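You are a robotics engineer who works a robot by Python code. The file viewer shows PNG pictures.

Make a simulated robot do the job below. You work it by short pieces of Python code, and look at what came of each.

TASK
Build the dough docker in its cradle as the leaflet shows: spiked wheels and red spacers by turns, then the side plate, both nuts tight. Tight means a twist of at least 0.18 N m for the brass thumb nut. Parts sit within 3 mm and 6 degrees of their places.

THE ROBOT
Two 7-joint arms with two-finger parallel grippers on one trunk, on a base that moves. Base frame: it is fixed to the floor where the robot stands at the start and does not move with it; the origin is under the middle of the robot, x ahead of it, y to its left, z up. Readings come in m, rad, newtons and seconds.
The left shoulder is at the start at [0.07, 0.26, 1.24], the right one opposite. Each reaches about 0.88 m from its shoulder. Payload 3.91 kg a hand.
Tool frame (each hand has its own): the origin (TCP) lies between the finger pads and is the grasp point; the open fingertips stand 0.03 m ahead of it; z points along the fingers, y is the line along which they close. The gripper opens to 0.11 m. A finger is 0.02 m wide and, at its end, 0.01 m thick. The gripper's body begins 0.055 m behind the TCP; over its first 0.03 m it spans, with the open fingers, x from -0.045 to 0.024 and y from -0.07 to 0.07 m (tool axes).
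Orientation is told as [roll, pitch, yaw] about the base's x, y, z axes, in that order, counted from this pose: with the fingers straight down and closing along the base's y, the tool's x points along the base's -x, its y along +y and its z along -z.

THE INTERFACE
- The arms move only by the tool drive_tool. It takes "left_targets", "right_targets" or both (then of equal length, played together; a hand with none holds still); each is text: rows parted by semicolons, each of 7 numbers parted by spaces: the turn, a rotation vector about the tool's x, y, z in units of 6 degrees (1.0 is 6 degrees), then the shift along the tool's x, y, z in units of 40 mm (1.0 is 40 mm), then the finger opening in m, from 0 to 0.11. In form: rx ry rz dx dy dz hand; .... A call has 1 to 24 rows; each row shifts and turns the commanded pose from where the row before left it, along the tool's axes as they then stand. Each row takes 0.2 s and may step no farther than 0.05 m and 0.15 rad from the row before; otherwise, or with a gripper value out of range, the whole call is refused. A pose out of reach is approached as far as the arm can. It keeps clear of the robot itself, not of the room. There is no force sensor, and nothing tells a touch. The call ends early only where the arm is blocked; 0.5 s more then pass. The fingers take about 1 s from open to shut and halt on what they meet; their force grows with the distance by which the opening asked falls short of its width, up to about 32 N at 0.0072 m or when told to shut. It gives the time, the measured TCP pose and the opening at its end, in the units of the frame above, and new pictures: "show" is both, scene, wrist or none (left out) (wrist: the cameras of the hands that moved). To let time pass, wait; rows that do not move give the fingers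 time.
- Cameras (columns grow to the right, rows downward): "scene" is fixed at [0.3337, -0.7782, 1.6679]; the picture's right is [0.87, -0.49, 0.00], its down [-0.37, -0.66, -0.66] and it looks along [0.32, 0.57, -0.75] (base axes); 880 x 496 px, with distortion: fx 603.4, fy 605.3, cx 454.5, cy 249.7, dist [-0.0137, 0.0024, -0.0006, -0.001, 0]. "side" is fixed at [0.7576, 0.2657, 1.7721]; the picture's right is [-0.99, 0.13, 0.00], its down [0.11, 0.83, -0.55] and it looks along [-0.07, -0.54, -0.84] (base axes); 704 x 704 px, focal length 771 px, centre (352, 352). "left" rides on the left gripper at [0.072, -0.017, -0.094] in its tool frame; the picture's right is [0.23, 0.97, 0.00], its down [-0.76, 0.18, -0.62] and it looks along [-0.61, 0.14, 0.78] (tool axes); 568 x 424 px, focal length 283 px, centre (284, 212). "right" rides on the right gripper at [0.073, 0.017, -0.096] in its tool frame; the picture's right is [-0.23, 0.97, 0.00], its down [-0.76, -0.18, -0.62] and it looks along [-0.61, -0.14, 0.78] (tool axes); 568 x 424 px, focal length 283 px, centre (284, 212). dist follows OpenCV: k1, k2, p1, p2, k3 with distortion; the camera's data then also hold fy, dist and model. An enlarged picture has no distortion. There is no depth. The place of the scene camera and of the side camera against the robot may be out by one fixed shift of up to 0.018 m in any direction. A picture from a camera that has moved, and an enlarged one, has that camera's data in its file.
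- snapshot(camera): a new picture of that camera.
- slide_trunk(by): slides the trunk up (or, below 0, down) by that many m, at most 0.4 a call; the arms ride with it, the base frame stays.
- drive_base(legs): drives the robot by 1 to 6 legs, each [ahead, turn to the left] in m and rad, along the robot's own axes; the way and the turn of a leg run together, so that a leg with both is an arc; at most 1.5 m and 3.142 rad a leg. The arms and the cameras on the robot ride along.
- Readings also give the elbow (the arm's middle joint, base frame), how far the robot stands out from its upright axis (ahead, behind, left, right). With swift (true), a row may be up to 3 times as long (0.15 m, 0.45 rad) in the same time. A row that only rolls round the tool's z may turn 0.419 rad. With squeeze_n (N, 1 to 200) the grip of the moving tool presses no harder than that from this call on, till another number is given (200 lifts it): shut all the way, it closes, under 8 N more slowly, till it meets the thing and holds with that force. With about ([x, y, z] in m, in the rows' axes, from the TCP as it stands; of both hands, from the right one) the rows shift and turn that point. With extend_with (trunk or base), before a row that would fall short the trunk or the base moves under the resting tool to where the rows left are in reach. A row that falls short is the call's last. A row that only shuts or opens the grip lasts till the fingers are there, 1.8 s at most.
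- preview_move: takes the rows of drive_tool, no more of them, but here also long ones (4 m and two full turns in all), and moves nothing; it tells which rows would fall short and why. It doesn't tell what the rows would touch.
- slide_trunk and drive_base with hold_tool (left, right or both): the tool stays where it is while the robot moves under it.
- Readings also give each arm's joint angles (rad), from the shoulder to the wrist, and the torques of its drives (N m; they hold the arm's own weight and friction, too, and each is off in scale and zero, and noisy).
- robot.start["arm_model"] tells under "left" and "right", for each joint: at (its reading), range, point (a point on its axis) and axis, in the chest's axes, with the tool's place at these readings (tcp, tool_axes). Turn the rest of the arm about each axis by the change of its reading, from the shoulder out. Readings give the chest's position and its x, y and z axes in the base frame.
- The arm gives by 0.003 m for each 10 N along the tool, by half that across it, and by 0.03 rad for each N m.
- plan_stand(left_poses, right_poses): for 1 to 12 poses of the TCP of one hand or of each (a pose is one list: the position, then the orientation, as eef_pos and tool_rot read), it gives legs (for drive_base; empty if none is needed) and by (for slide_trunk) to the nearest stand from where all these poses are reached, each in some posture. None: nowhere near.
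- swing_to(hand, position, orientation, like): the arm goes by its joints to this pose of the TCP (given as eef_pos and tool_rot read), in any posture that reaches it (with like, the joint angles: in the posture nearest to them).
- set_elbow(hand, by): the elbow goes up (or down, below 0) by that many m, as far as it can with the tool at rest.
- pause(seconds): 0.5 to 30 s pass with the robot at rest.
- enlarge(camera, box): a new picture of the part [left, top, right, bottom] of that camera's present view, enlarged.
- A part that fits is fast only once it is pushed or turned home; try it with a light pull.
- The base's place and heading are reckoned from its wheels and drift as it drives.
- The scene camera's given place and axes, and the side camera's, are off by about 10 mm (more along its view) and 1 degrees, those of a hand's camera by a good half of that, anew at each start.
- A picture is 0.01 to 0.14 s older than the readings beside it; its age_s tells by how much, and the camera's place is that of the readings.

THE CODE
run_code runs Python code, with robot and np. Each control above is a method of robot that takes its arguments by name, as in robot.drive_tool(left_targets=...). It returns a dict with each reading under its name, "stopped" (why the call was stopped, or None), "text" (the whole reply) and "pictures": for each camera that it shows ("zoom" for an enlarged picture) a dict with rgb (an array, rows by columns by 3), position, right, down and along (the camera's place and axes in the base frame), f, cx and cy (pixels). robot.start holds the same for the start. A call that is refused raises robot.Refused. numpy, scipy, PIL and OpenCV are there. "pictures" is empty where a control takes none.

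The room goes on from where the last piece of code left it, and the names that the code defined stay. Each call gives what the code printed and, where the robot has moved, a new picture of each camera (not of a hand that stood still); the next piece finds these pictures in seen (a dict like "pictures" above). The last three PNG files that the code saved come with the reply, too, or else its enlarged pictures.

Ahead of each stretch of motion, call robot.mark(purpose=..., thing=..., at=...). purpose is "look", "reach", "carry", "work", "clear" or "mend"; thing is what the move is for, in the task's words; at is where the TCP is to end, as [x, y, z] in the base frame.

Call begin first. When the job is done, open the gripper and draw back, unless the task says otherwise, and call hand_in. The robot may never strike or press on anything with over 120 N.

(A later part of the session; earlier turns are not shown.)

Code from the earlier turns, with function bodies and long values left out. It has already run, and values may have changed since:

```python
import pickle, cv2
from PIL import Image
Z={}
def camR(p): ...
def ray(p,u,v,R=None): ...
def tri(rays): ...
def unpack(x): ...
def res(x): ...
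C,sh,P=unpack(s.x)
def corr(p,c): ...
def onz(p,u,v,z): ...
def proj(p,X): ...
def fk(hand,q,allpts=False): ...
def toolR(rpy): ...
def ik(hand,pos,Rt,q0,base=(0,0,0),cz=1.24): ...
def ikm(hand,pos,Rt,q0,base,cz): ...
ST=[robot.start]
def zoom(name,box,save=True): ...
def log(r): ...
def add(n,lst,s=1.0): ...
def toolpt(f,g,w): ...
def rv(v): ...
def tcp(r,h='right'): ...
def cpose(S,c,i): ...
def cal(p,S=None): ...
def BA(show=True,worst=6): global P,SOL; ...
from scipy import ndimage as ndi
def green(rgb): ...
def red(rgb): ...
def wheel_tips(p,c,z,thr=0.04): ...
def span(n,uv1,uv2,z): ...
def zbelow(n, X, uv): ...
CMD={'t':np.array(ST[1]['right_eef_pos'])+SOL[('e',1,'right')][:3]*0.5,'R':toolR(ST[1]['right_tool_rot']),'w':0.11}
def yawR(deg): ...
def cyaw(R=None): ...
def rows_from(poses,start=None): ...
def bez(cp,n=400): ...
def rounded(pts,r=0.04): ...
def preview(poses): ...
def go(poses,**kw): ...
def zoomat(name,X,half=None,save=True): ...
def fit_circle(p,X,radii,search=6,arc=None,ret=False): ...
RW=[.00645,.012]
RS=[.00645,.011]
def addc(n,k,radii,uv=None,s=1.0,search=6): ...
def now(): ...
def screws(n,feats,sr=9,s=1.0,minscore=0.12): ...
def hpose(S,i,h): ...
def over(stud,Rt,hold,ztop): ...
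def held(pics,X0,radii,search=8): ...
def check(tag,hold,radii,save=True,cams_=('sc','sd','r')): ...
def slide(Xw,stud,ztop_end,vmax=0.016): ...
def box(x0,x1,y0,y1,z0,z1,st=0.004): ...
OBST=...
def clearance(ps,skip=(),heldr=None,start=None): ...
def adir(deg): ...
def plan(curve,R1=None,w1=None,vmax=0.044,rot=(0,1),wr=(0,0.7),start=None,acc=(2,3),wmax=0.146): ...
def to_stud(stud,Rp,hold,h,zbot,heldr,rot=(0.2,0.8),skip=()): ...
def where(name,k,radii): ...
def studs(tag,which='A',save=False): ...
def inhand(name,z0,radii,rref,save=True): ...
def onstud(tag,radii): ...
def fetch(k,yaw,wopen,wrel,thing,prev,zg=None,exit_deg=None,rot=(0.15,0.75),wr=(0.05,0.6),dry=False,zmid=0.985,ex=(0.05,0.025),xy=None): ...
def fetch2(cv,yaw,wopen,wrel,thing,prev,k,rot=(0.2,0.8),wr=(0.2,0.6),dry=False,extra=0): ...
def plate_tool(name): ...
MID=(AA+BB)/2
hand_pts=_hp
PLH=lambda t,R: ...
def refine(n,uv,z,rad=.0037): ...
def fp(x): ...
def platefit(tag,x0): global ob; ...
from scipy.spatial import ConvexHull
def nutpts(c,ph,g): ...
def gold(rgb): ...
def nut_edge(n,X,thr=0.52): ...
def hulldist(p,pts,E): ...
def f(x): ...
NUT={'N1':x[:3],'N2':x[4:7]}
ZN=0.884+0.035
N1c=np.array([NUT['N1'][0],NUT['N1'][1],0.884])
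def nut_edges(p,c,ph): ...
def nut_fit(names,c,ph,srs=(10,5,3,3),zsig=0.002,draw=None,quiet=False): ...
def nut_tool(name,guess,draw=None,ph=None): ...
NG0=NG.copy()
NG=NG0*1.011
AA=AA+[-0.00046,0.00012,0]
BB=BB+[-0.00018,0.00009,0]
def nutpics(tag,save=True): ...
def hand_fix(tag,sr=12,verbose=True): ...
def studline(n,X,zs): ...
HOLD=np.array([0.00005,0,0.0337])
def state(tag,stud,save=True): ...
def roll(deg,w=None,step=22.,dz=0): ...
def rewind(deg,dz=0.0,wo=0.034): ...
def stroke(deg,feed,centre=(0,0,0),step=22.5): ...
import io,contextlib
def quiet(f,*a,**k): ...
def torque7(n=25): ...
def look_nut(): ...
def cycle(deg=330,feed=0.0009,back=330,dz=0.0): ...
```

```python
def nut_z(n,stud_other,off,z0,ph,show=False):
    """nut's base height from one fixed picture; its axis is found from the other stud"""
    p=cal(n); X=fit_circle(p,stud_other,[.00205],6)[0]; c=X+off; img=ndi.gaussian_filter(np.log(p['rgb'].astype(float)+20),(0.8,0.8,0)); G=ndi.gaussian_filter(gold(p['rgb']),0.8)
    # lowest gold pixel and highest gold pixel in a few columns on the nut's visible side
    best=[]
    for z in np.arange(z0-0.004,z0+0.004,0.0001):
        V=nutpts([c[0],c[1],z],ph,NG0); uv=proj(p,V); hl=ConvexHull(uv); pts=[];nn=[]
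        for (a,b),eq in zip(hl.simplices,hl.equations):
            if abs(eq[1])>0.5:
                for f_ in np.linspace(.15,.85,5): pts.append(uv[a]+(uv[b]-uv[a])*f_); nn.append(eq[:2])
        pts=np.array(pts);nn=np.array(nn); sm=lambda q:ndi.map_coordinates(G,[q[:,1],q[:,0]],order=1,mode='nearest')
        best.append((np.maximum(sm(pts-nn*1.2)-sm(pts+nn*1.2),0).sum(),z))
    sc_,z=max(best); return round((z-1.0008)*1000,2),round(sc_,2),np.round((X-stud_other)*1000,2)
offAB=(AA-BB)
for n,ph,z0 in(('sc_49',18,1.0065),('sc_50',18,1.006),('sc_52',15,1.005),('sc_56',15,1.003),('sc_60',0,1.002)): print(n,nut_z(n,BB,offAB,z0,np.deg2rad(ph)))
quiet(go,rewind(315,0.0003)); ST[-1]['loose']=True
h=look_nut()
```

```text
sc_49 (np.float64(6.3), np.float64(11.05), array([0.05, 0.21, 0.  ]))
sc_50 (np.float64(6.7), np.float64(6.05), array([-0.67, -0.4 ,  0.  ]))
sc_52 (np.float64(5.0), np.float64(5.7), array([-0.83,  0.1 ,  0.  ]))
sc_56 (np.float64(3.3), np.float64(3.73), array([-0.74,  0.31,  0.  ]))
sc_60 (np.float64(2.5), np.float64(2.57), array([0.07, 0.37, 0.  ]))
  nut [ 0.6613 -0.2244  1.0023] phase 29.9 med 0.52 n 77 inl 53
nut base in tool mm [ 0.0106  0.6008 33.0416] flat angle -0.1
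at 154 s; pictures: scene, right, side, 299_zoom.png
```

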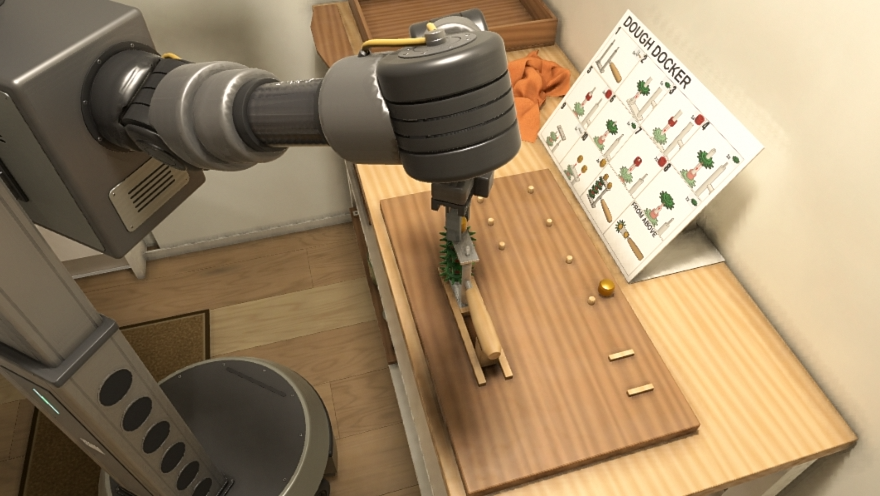

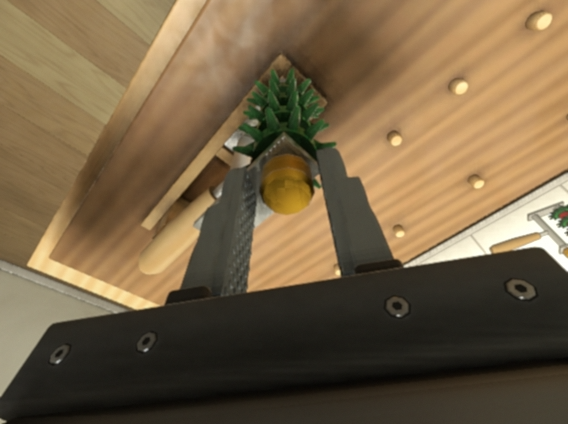

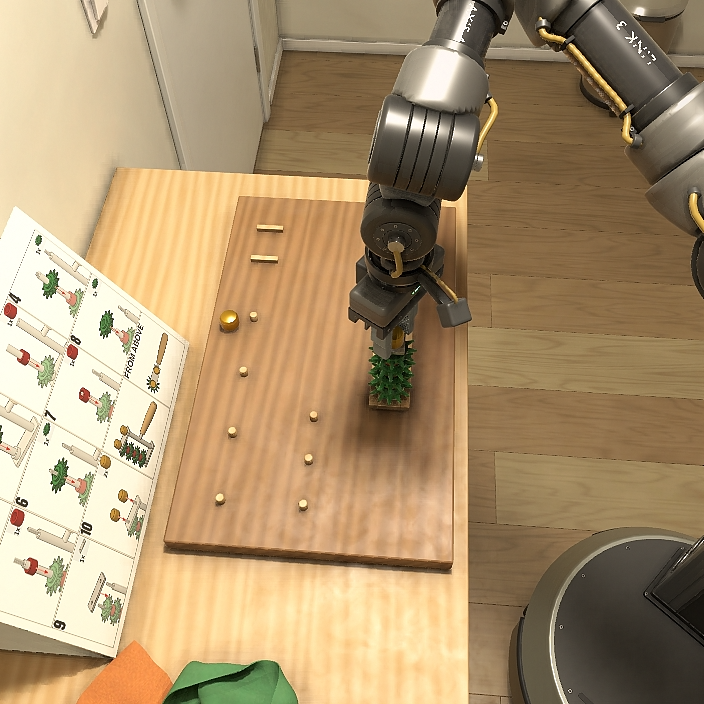

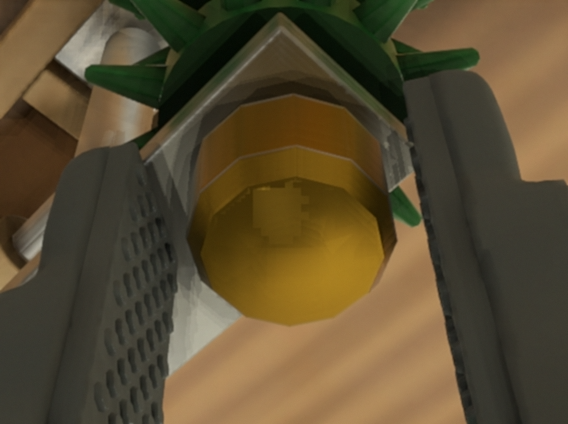

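```python
go(stroke(252,0.0006,(0,0.0004,-0.0002))); ST[-1]['loose']=True
tag=str(len(ST)-1); t,R,h=state(tag,AA)
x,n=nut_fit(['sc_'+tag,'sd_'+tag],t+R@h,np.deg2rad(cyaw()+15),srs=(5,3,3),draw='fit.png'); print('gap by edges',(x[2]-1.0008)*1000)
```

```text
stop 62 t 158.0 stopped None pos [0.6612, -0.2243, 1.0348] rot [-0.17  0.06 63.2 ] w 0.0259 
 q [0.318, 2.042, -0.559, 2.372, -1.114, 0.166, 1.756] tq [3.69, 24.15, 5.08, -1.18, 0.09, -0.15, 0.06] chest [0.1411, 0.0468, 1.2403]
 err mm [-0.1  0.3  1.8] by cam [-1.1  0.3  0.4] deg [-0.13 -0.13  0.2 ]
  hand by ['sc', 'sc', 'sc', 'sd', 'sd', 'sd', 'sd'] reading+ [ 0.3032 -0.0256  0.0831] res 1.3 actual-cmd [0.2459 0.258  1.8815]
  nut [ 0.6612 -0.2246  1.0025] phase 28.2 med 0.36 n 67 inl 52
nut base in tool mm [ 0.1887 -0.0299 32.3485] flat angle 10.0
nut base - stud top mm [  0.624    0.1034 -14.9097] gap to plate 1.73
  nut [ 0.6613 -0.2245  1.0026] phase 27.1 med 0.56 n 161 inl 123
gap by edges 1.8134419153945647
at 158 s; pictures: scene, right, side, sd_62.png, r_62.png, fit.png
```

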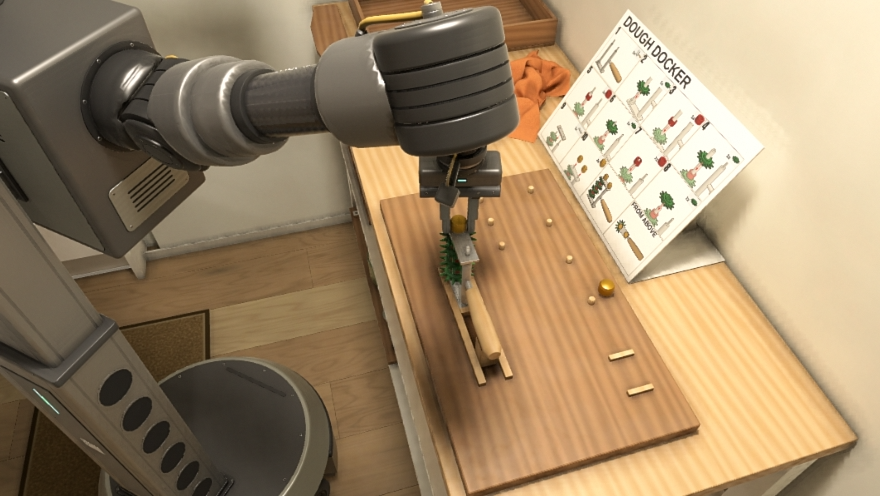

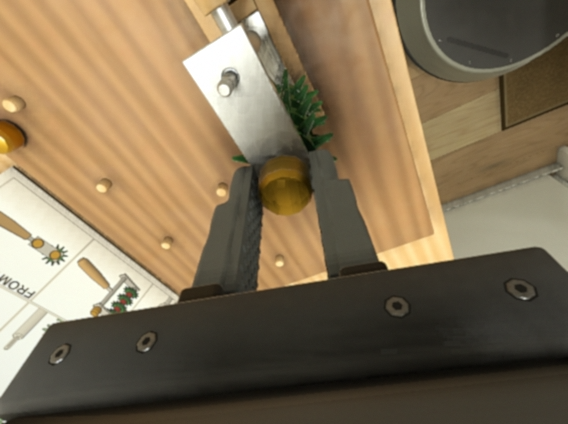

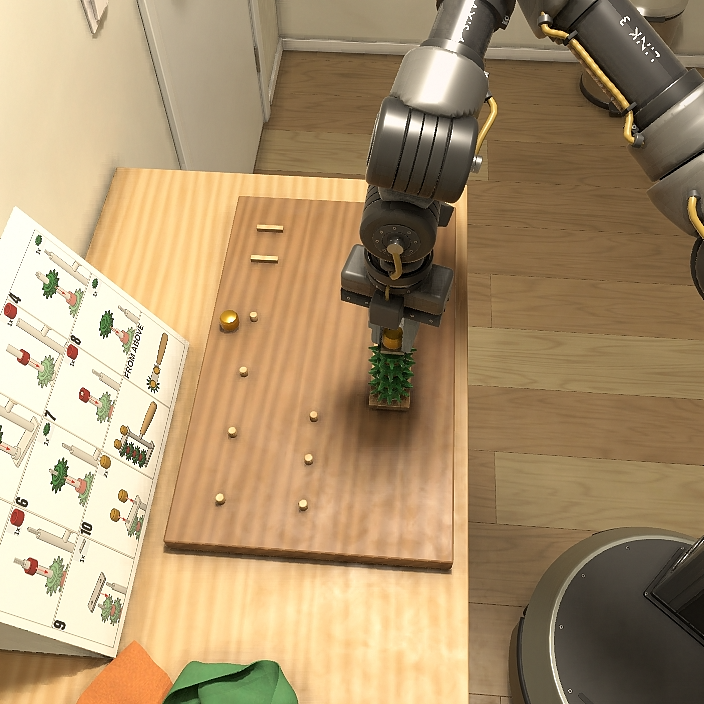

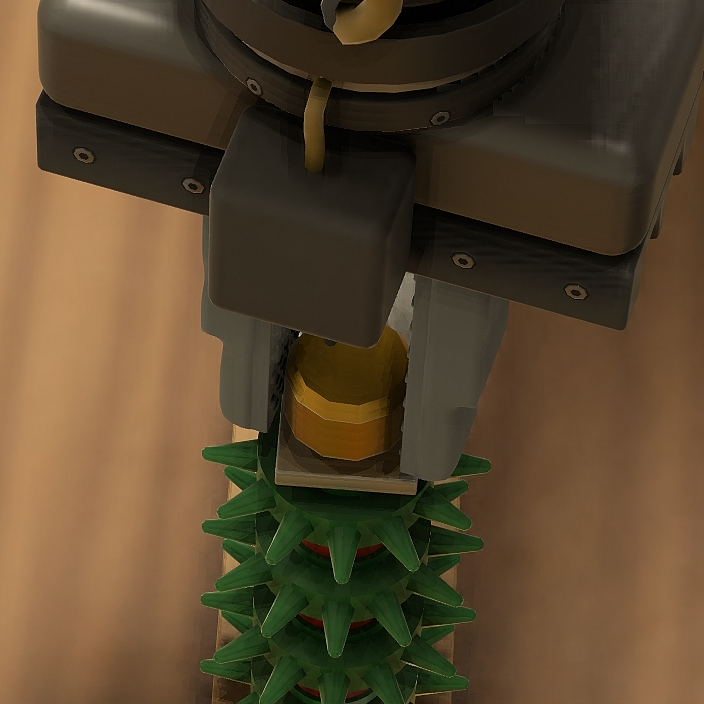

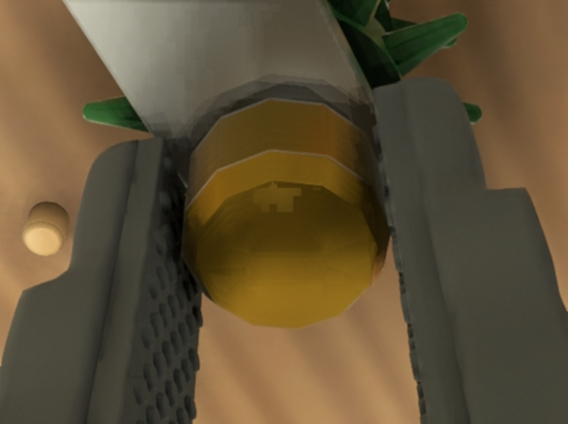

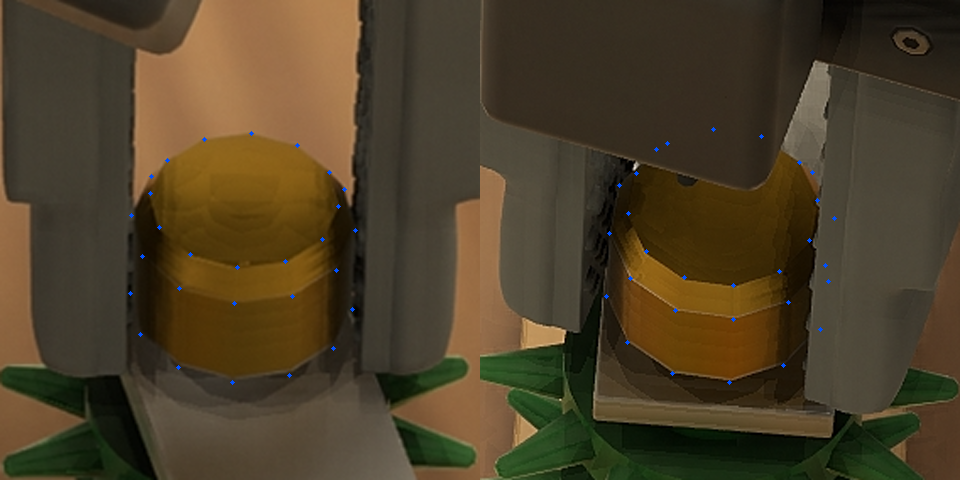

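```python
def crop(n,c,h=45,k=6):
    im=np.pad(Z[n]['rgb'],((h,h),(h,h),(0,0)))[c[1]:c[1]+2*h,c[0]:c[0]+2*h]; return cv2.resize(im,None,fx=k,fy=k,interpolation=cv2.INTER_CUBIC)
for a,b in(((342,141),(419,541)),((446,121),(275,534))):
    p,q=cal('sc_44'),cal('sd_46'); rs=[(p['position'],ray(p,*a)),(q['position'],ray(q,*b))]; X=tri(rs); print('plate corner',X,np.linalg.norm(np.cross(X-rs[0][0],rs[0][1]))*1000)
Image.fromarray(np.vstack([np.hstack([crop('sc_44',(345,150),30),crop('sc_44',(445,125),30),crop('sc_44',(469,305),30)]),np.hstack([crop('sd_46',(418,543),30),crop('sd_46',(277,537),30),crop('sd_46',(361,275),30)])])).save('corners.png')
Image.fromarray(np.hstack([crop('sc_62',(440,320),75,4),crop('sd_62',(345,440),75,4)])).save('under.png')
zoomat('r_62b',AA+[0,0,-0.012],48)
```

```text
plate corner [ 0.6494 -0.209   1.0023] 0.4673123030301008
plate corner [ 0.6768 -0.2146  1.0018] 0.09201562278637693
at 158 s; pictures: corners.png, under.png, r_62b.png
```

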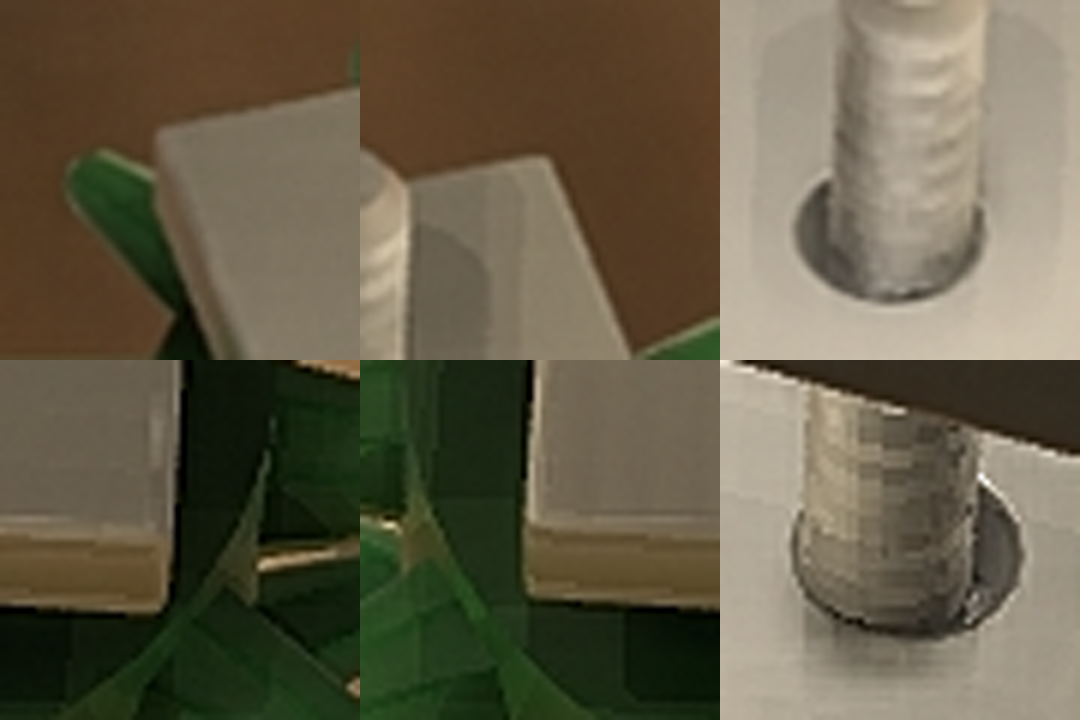

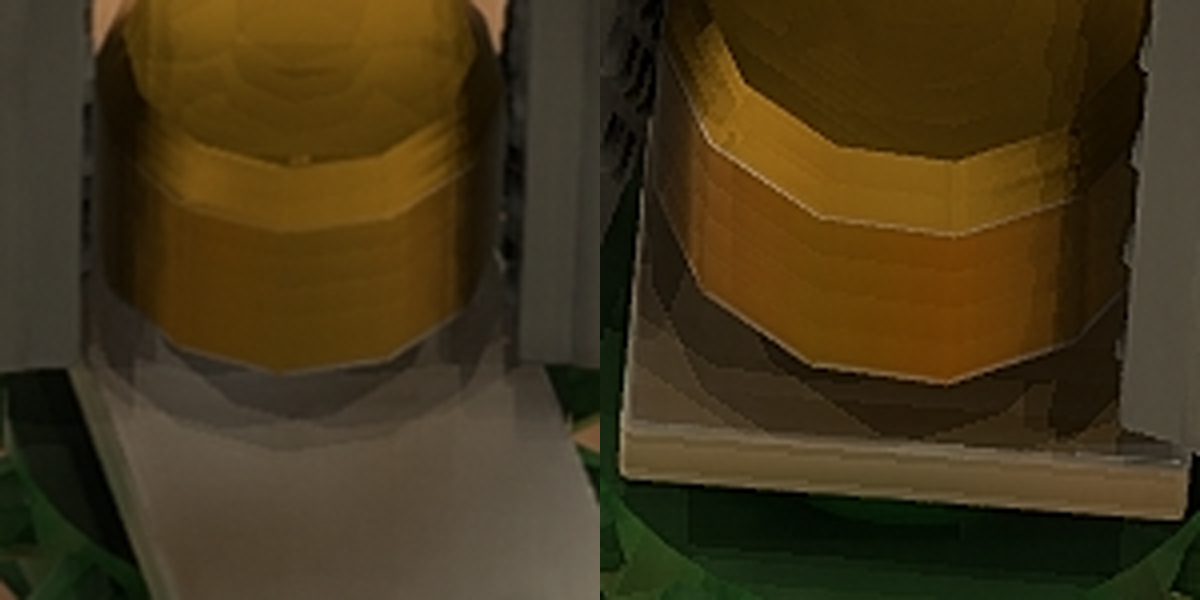

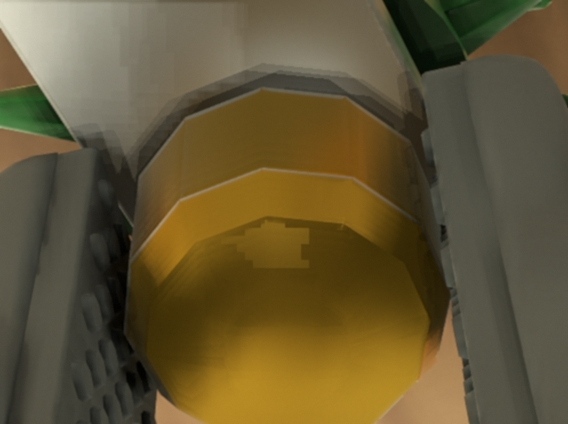

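```python
p,q=cal('sc_44'),cal('sd_46')
rs=[(p['position'],ray(p,467.1,313.6)),(q['position'],ray(q,361.8,276.6))]; X=tri(rs); print('hole B',X,np.linalg.norm(np.cross(X-rs[0][0],rs[0][1]))*1000)
for a,b in(((340.8,141.2),(417.0,542.5)),((446.2,120.5),(274.6,534.5))):
    rs=[(p['position'],ray(p,*a)),(q['position'],ray(q,*b))]; X=tri(rs); print('corner',X,np.linalg.norm(np.cross(X-rs[0][0],rs[0][1]))*1000)
print('nut on board'); x0,n=nut_fit(['sd_b','sc_a'],N1c,NUT['N1'][2],srs=(4,3,3))
x0,n=nut_fit(['sd_a','sc_b'],np.r_[NUT['N2'][:2],.884],NUT['N2'][2],srs=(4,3,3))
# board height near the nuts: spacer tops less 12, wheel tops less 16
for k,ns,rad,hh in(('W4',['sd_b','sc_a'],RW,.016),('S1',['sd_b','sc_a'],RS,.012),('S2',['sd_a','sc_b'],RS,.012)): print(k,quiet(held,ns,P[k],rad,4)[2]-hh)
NGk=NG.copy(); NG=NG0; nut_fit(['sd_b','sc_a'],N1c,NUT['N1'][2],srs=(4,3,3)); nut_fit(['sc_62','sd_62'],x[:3],x[3],srs=(4,3,3)); nut_fit(['sc_49','sd_49'],[AA[0],AA[1],1.0068],np.deg2rad(18),srs=(4,3,3)); NG=NGk
```

```text
hole B [ 0.65   -0.2742  1.002 ] 0.014347687165291162
corner [ 0.6495 -0.2088  1.002 ] 0.16319491724501295
corner [ 0.6769 -0.2145  1.0018] 0.10327344146558887
nut on board
  nut [ 0.6705 -0.0896  0.8839] phase 21.2 med 0.55 n 218 inl 155
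  nut [ 0.8639 -0.3605  0.8838] phase 28.3 med 0.69 n 214 inl 154
W4 0.8835671343173578
S1 0.8835286770499691
S2 0.8835048131618837
  nut [ 0.6705 -0.0896  0.8841] phase 23.1 med 0.61 n 215 inl 148
  nut [ 0.6614 -0.2245  1.0027] phase 28.9 med 0.6 n 168 inl 116
  nut [ 0.6608 -0.2245  1.0069] phase 14.5 med 0.72 n 185 inl 117
at 158 s; pictures: none, as the robot has not moved
```

```python
ZPL=1.0023
def phase(save=False):
    tag=str(len(ST)-1); t,R=now(); n='r_'+tag; zoomat(n,t+R@[0,0,0.033]+[0,0,0.012],75,save); best=None
    for ph in (0,10,20):
        x,k=nut_fit([n],t+R@[0,0,0.033],np.deg2rad(ph),srs=(14,8,4,3),quiet=True)
        if best is None or k>best[1]: best=(x,k)
    x=best[0]; return np.rad2deg(x[3])%30,(np.rad2deg(x[3])-cyaw(R))%30-15,(x[:3]-t)@R*1000,best[1]
def rep(r):
    ph,fa,h,k=phase(); print('stop',len(ST)-1,'yaw',round(cyaw(),1),'lag',round((cyaw(tcp(r)[1])-cyaw()+180)%360-180,2),'w',r['right_grip_width'],'tq7',r['right_joint torques'][6],'| nut phase',round(ph,1),'flat',round(fa,1),np.round(h,1),k)
print('free tq7',np.mean([s_['right_joint torques'][6] for s_ in ST[1:57]]).round(3),np.std([s_['right_joint torques'][6] for s_ in ST[1:57]]).round(3))
print('after cw',[ST[i]['right_joint torques'][6] for i in (50,52,54,56)],'after ccw',[ST[i]['right_joint torques'][6] for i in (51,53,55,57,59,61)])
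ps=rewind(40,0.0005); ps.append((ps[-1][0],ps[-1][1],0.0))
r=quiet(go,ps,squeeze_n=24); ST[-1]['loose']=True; rep(r)
def twist(deg,n=2):
    ps=[(CMD['t'],CMD['R']@rv([0,0,np.deg2rad(deg*(i+1)/n)]),0.0) for i in range(n)]
    r=quiet(go,ps); ST[-1]['loose']=True; rep(r); return r
r=twist(6)
```

```text
free tq7 -0.068 0.039
after cw [-0.01, 0.0, -0.08, -0.1] after ccw [-0.16, -0.12, -0.02, -0.08, 0.0, -0.11]
stop 63 yaw 103.0 lag 0.02 w 0.0252 tq7 -0.14 | nut phase 28.7 flat 0.6 [ 0.  -0.  32.7] 49
stop 64 yaw 97.0 lag 0.57 w 0.0253 tq7 0.23 | nut phase 25.4 flat 2.9 [-0.6 -0.  33.1] 53
at 162 s; pictures: scene, right, side, 308_zoom.png, 310_zoom.png
```

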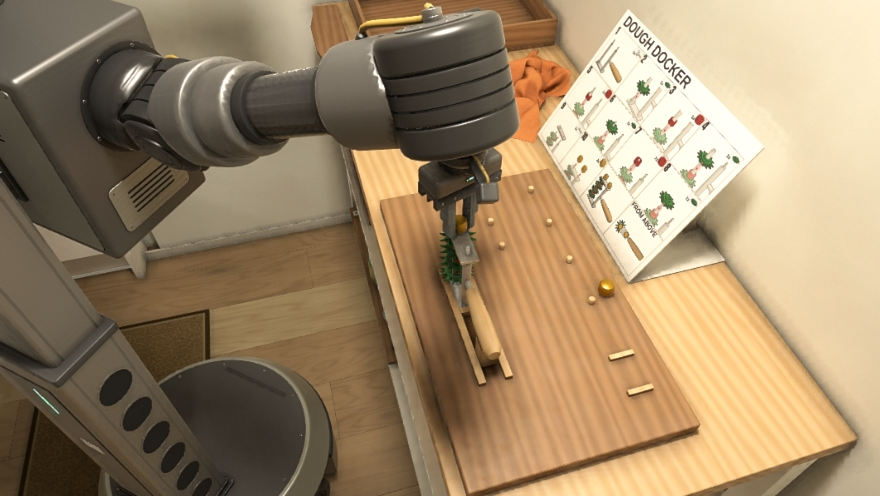

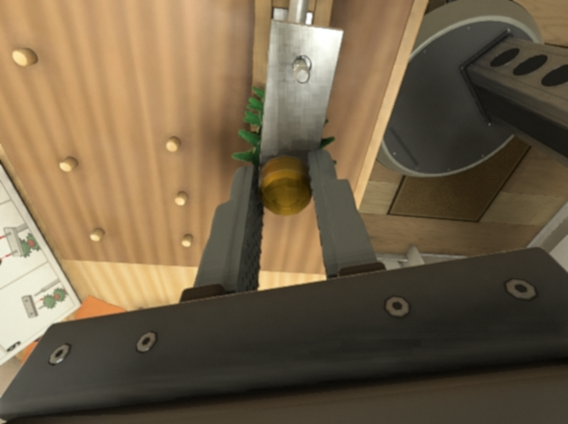

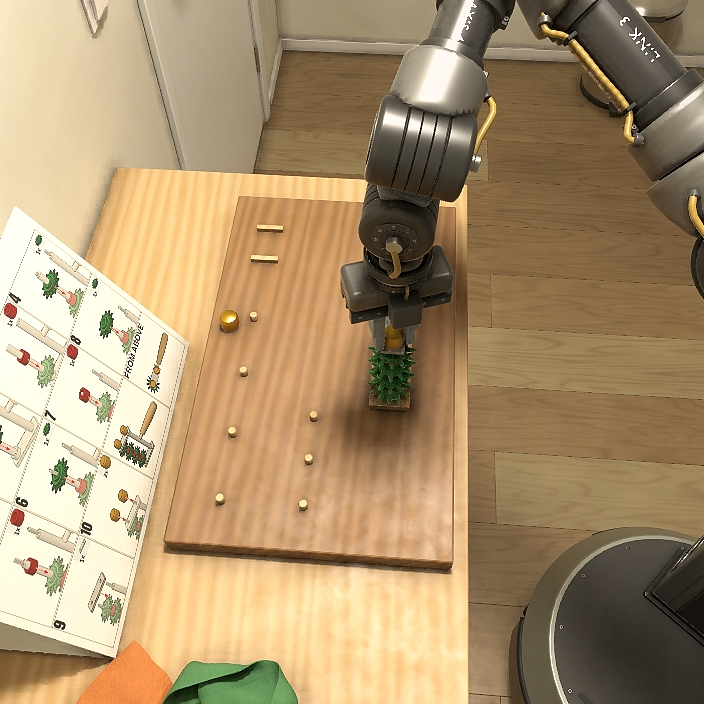

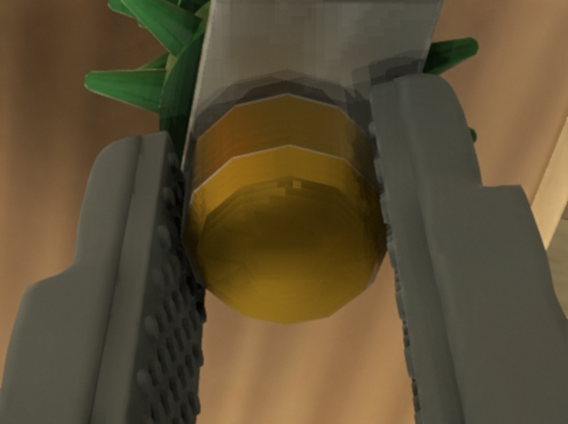

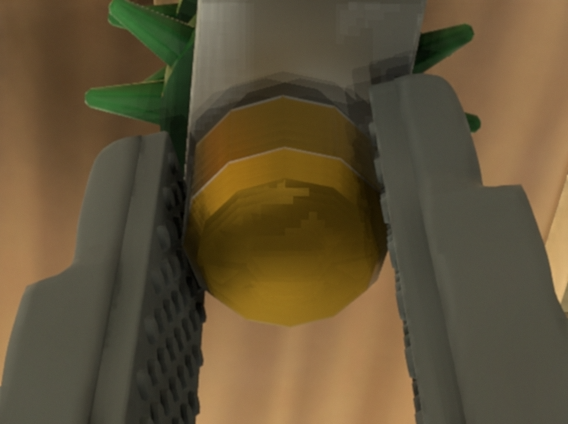

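```python
r=twist(4)
zoomat('sc_65',MID+[0,0,-0.04]); zoomat('sd_65',AA+[0,0,-0.07])
```

```text
stop 65 yaw 93.0 lag 0.39 w 0.0252 tq7 0.18 | nut phase 25.3 flat 6.9 [-0.5 -0.  33.1] 53
at 162 s; pictures: scene, right, side, sc_65.png, sd_65.png
```

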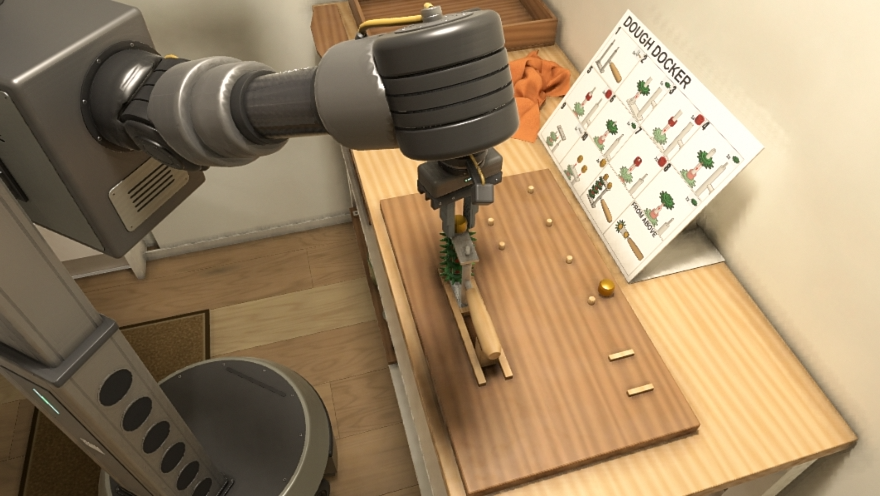

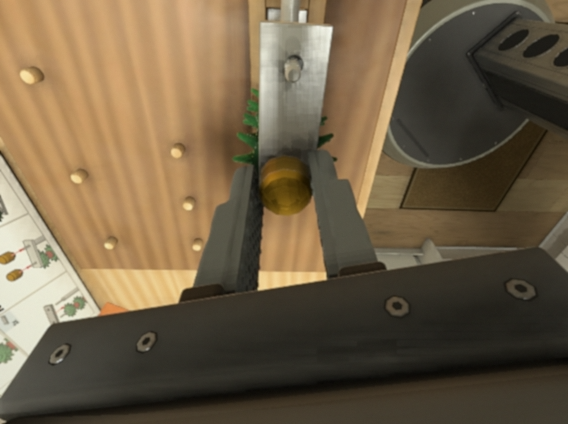

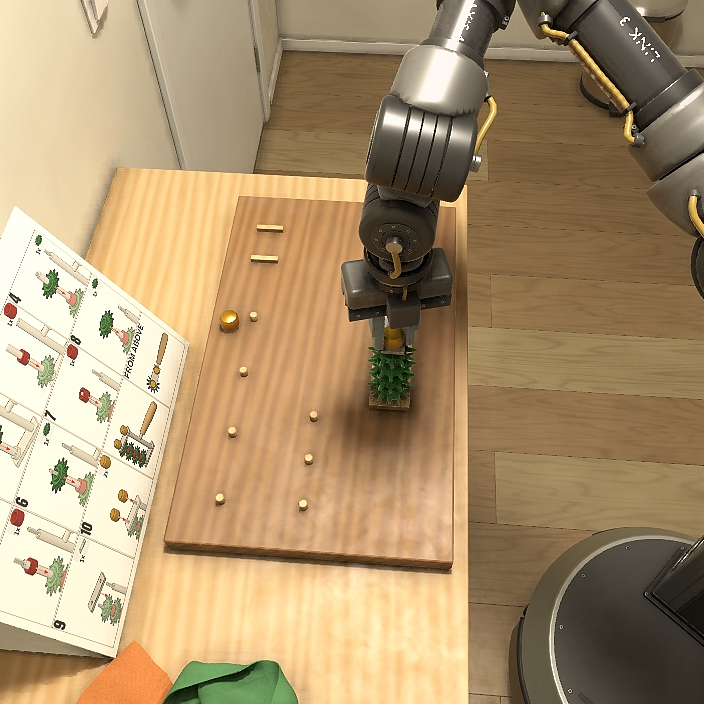

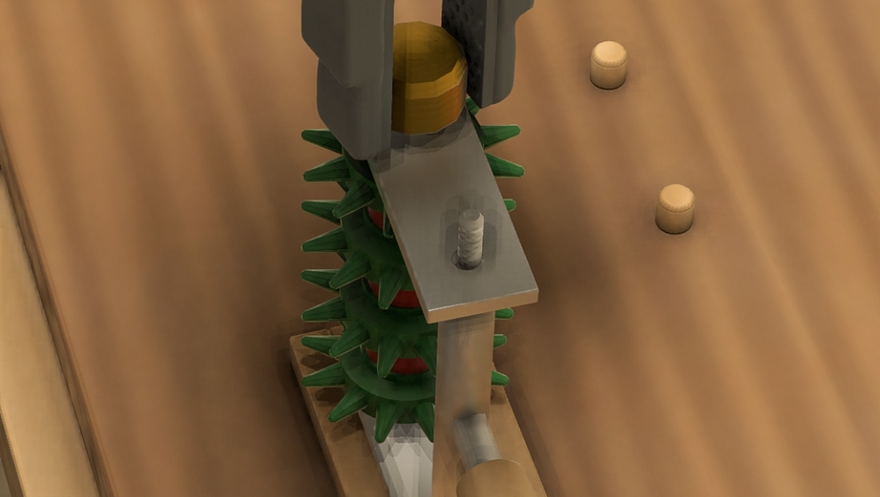

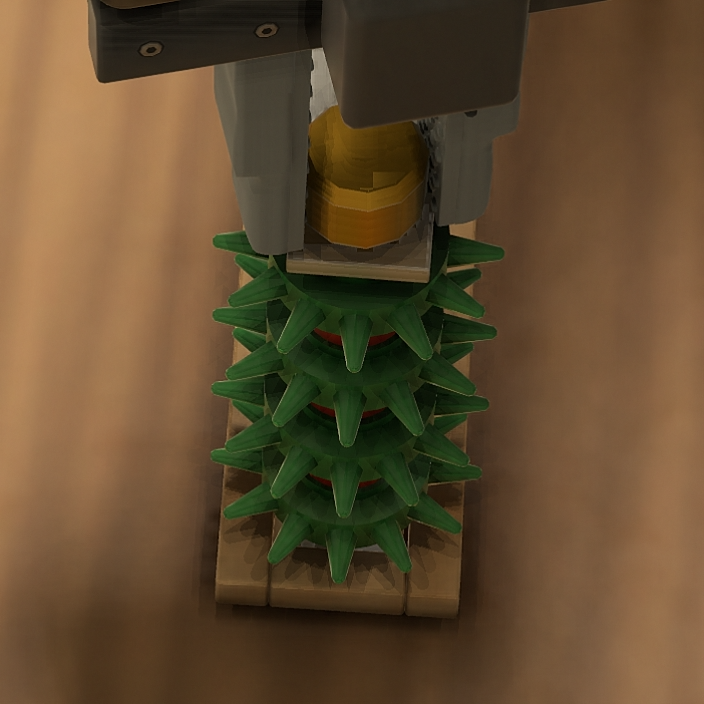

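```python
ps=[(CMD['t'],CMD['R']@rv([0,0,np.deg2rad(a)]),0.0) for a in (6,15,22,26,28)]
r=quiet(go,ps,squeeze_n=200); ST[-1]['loose']=True; rep(r)
```

```text
stop 66 yaw 65.0 lag 0.55 w 0.0249 tq7 0.29 | nut phase 22.7 flat 2.1 [ 0.8 -0.  32.8] 53
at 164 s; pictures: scene, right, side, 318_zoom.png
```

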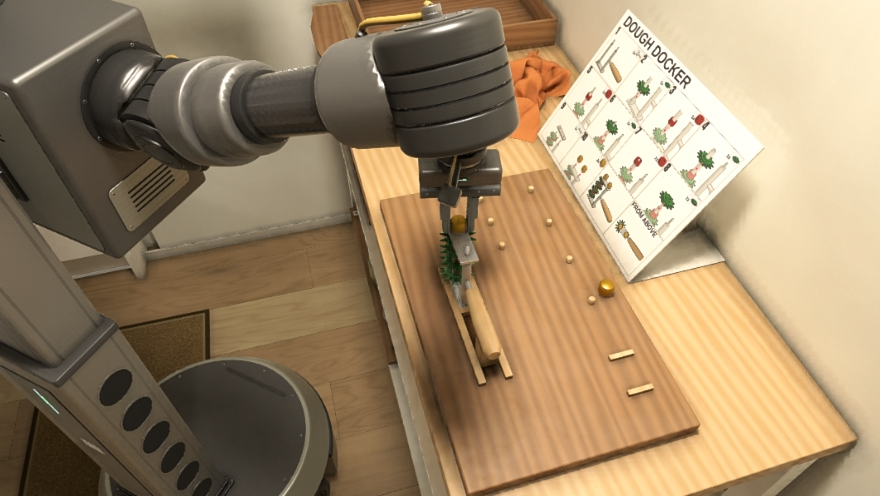

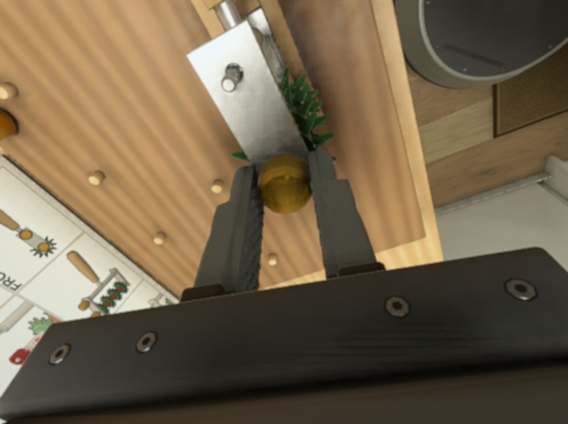

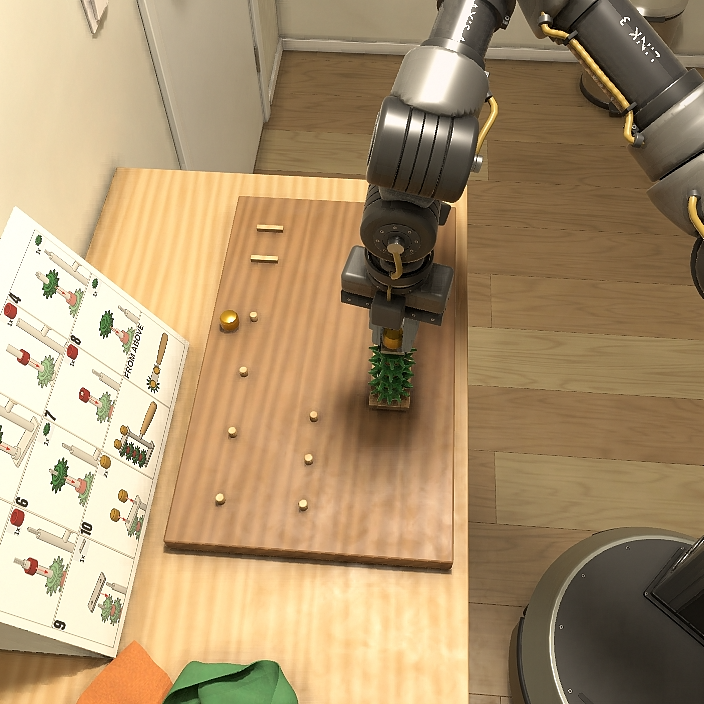

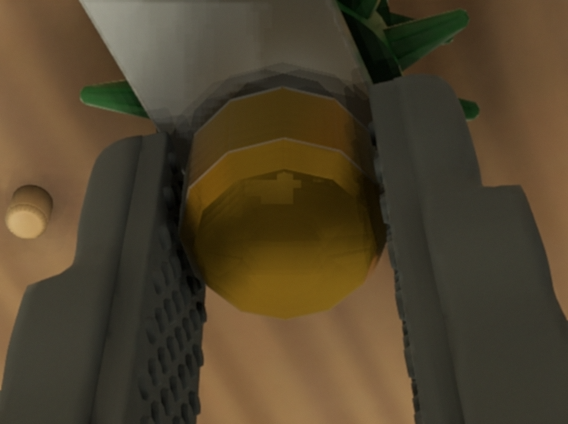

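```python
OBST['nutA']=(AA,.0132,1.0235); OBST['plA']=(AA,.02,1.002); OBST['plM']=(MID,.016,1.002); OBST['plB']=(BB,.02,1.002)
L0=np.array([0.925,-0.3595,0.864]); Ln=np.cross(np.array([1.0716,-0.3918,1.1225])-L0,np.array([1.018,0.049,0.861])-L0); Ln/=np.linalg.norm(Ln); Ln*=-np.sign(Ln[0])
OFF=np.array([.0005,.0003,.0015])
c0=CMD['t'].copy(); tg=np.array([0.8639,-0.3605,ZN-0.0005])-OFF
cv=rounded([c0,c0+[0,0,0.042],[0.80,-0.32,1.05],tg*[1,1,0]+[0,0,0.99],tg],r=[0.02,0.06,0.04])
op=[(c0,CMD['R'],0.040)]
ps=plan(cv,yawR(163),0.038,start=op[-1],rot=(0.1,0.8),acc=(2,3)); ps+=[ps[-1]]
clearance(ps,skip=['N2'],start=op[-1]); preview(op+ps)
print('leaflet mm',[int(((p_[0]+hand_pts(p_[2])@p_[1].T-L0)@Ln).min()*1000) for p_ in ps])
```

```text
clear plA:5 nutA:5 nutA:16 nutA:15 nutA:22 nutA:39 plB:49 plB:61 plB:75 plB:91 plB:109 p1:107 p1:94 p1:76 p1:45 p1:20 p1:14 p1:14 p1:14
20 rows: every row is in reach
leaflet mm [296, 305, 283, 263, 246, 230, 215, 202, 188, 174, 160, 145, 123, 96, 65, 49, 41, 38, 38]
at 164 s; pictures: scene, side
```

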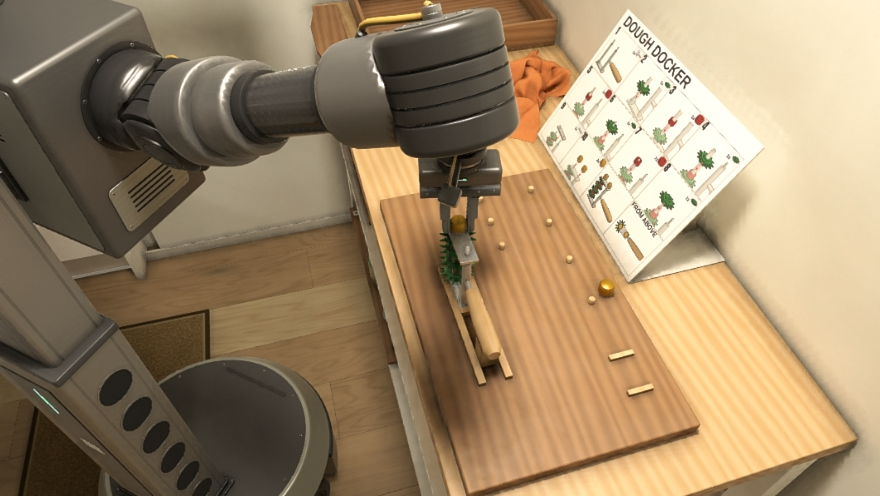

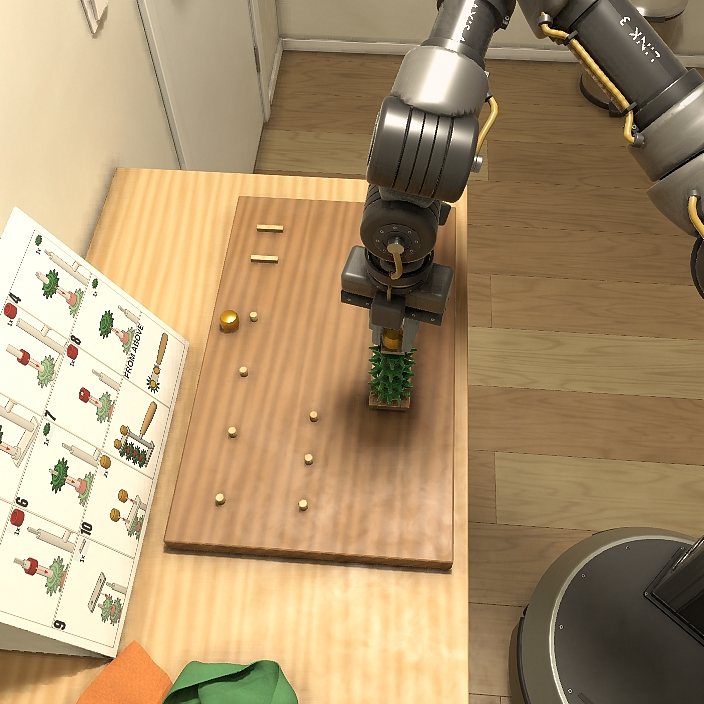

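```python
robot.mark(purpose='clear',thing='brass thumb nut',at=[float(v) for v in c0])
go(op); ST[-1]['loose']=True
robot.mark(purpose='reach',thing='brass thumb nut',at=[float(v) for v in tg])
go(ps); ST[-1]['loose']=True
HOLD=np.array([0,0,0.034]); h=look_nut()
zoomat('sc_68',MID+[0,0,-0.03]); zoomat('sd_68',MID+[0,0,-0.03])
B2=held(['sc_68','sd_68'],BB,[.00205],6); print('stud B',B2,(B2-BB)*1000)
x,n=nut_fit(['sc_68','sd_68'],[AA[0],AA[1],1.0025],np.deg2rad(23),srs=(6,3,3))
```

```text
stop 67 t 164.2 stopped None pos [0.6615, -0.2247, 1.0355] rot [-0.06  0.   65.09] w 0.0398 
 q [0.33, 2.042, -0.567, 2.374, -1.115, 0.168, 1.719] tq [3.43, 24.5, 5.26, -0.9, 0.08, -0.08, -0.07] chest [0.1412, 0.0467, 1.2403]
 err mm [ 0.2 -0.1  2. ] by cam [-0.5  0.1  1.4] deg [-0.02 -0.05  0.09]
stop 68 t 168.2 stopped None pos [0.8652, -0.3605, 0.9184] rot [ -0.06   0.   163.06] w 0.038 
 q [-0.682, 1.922, -0.225, 1.274, -0.705, 0.504, -0.592] tq [7.64, 25.91, 3.03, -2.82, -0.07, -0.17, -0.06] chest [0.1417, 0.0464, 1.2411]
 err mm [1.8 0.3 1.4] by cam [ 1.3 -1.4  0.4] deg [ 0.05 -0.02  0.06]
  nut [ 0.8642 -0.359   0.8848] phase 27.9 med 0.75 n 99 inl 62
nut base in tool mm [-1.3519 -1.0864 33.6456] flat angle -0.2
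   sc_68 [471.1 238.6] [1.8976] 0.077 90
   sd_68 [366.5 166.6] [2.0078] 0.047 107
   miss mm [np.float64(0.07), np.float64(0.07)]
stud B [ 0.6503 -0.2733  1.0174] [-0.4858  0.4104 -0.0018]
  nut [ 0.6613 -0.2246  1.0026] phase 21.7 med 0.53 n 199 inl 135
at 168 s; pictures: scene, right, side, sc_68.png, sd_68.png
```

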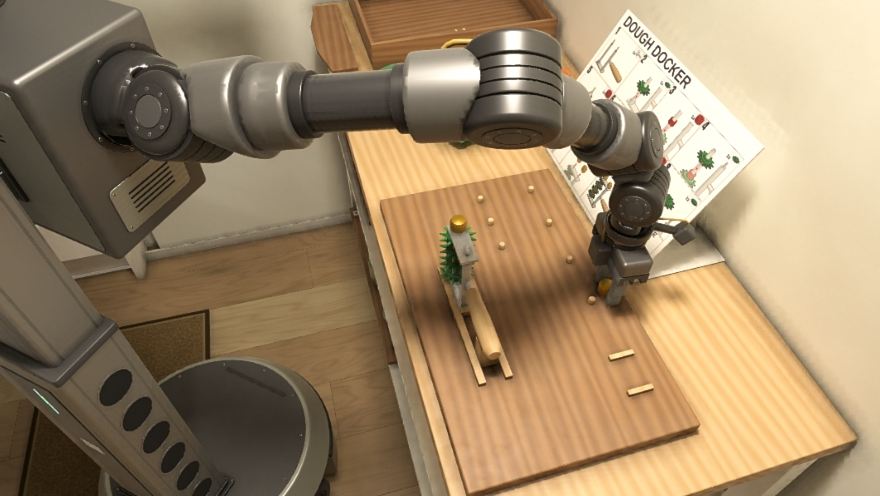

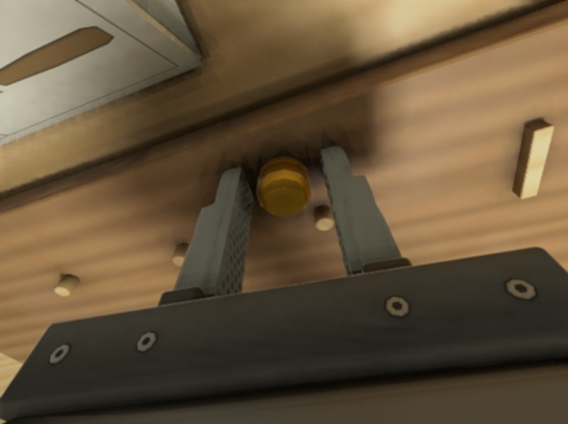

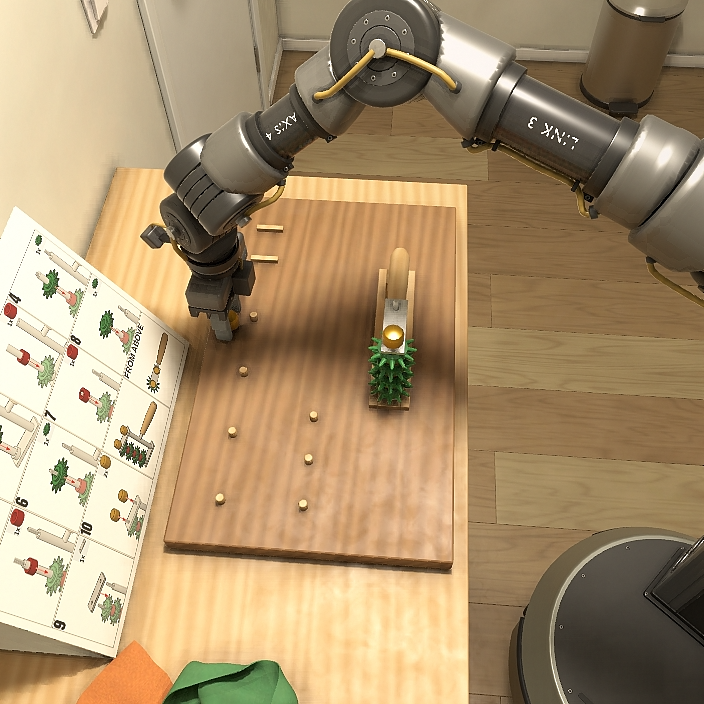

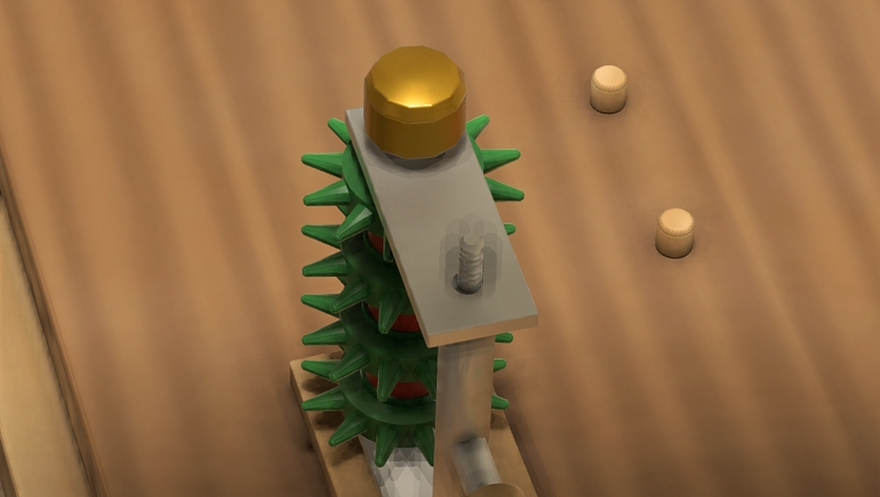

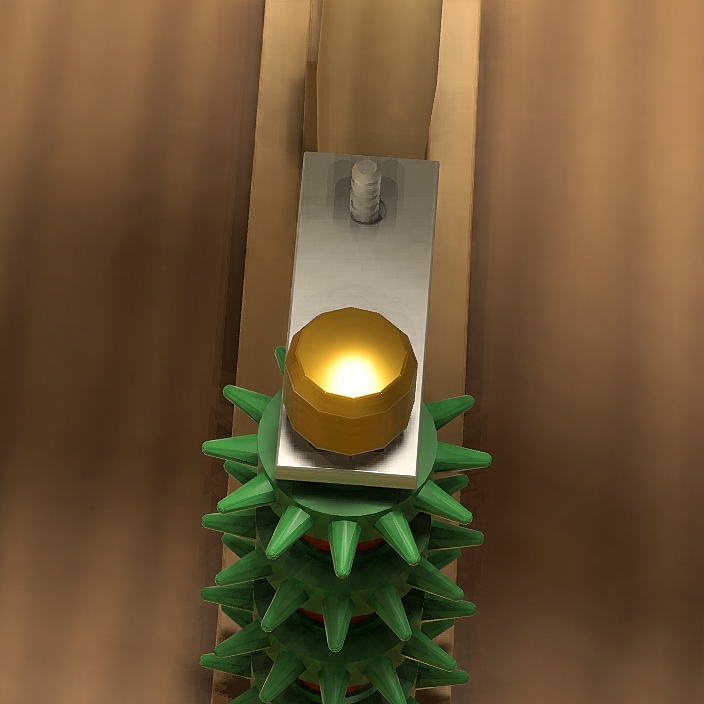

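```python
BB=B2.copy(); AA=np.array([x[0],x[1],AA[2]])
t1=CMD['t']+CMD['R']@[-0.0013,-0.001,-0.0002]
go([(t1,CMD['R'],0.035),(t1,CMD['R'],0.034),(t1,CMD['R'],0.019)]); ST[-1]['loose']=True
HOLD=look_nut()
```

```text
stop 69 t 169.8 stopped None pos [0.8624, -0.3604, 0.9189] rot [ -0.06   0.11 162.95] w 0.0249 
 q [-0.663, 1.92, -0.236, 1.29, -0.712, 0.492, -0.59] tq [7.05, 25.73, 3.44, -3.07, 0.05, 0.0, -0.08] chest [0.1414, 0.0463, 1.2411]
 err mm [-0.  -0.9  1.7] by cam [-0.7 -0.6  1.6] deg [ 0.02 -0.13 -0.05]
  nut [ 0.8633 -0.3605  0.8847] phase 28.2 med 0.55 n 87 inl 58
nut base in tool mm [ 0.8768 -0.1143 34.1547] flat angle 0.3
at 170 s; pictures: scene, right, side, 329_zoom.png
```

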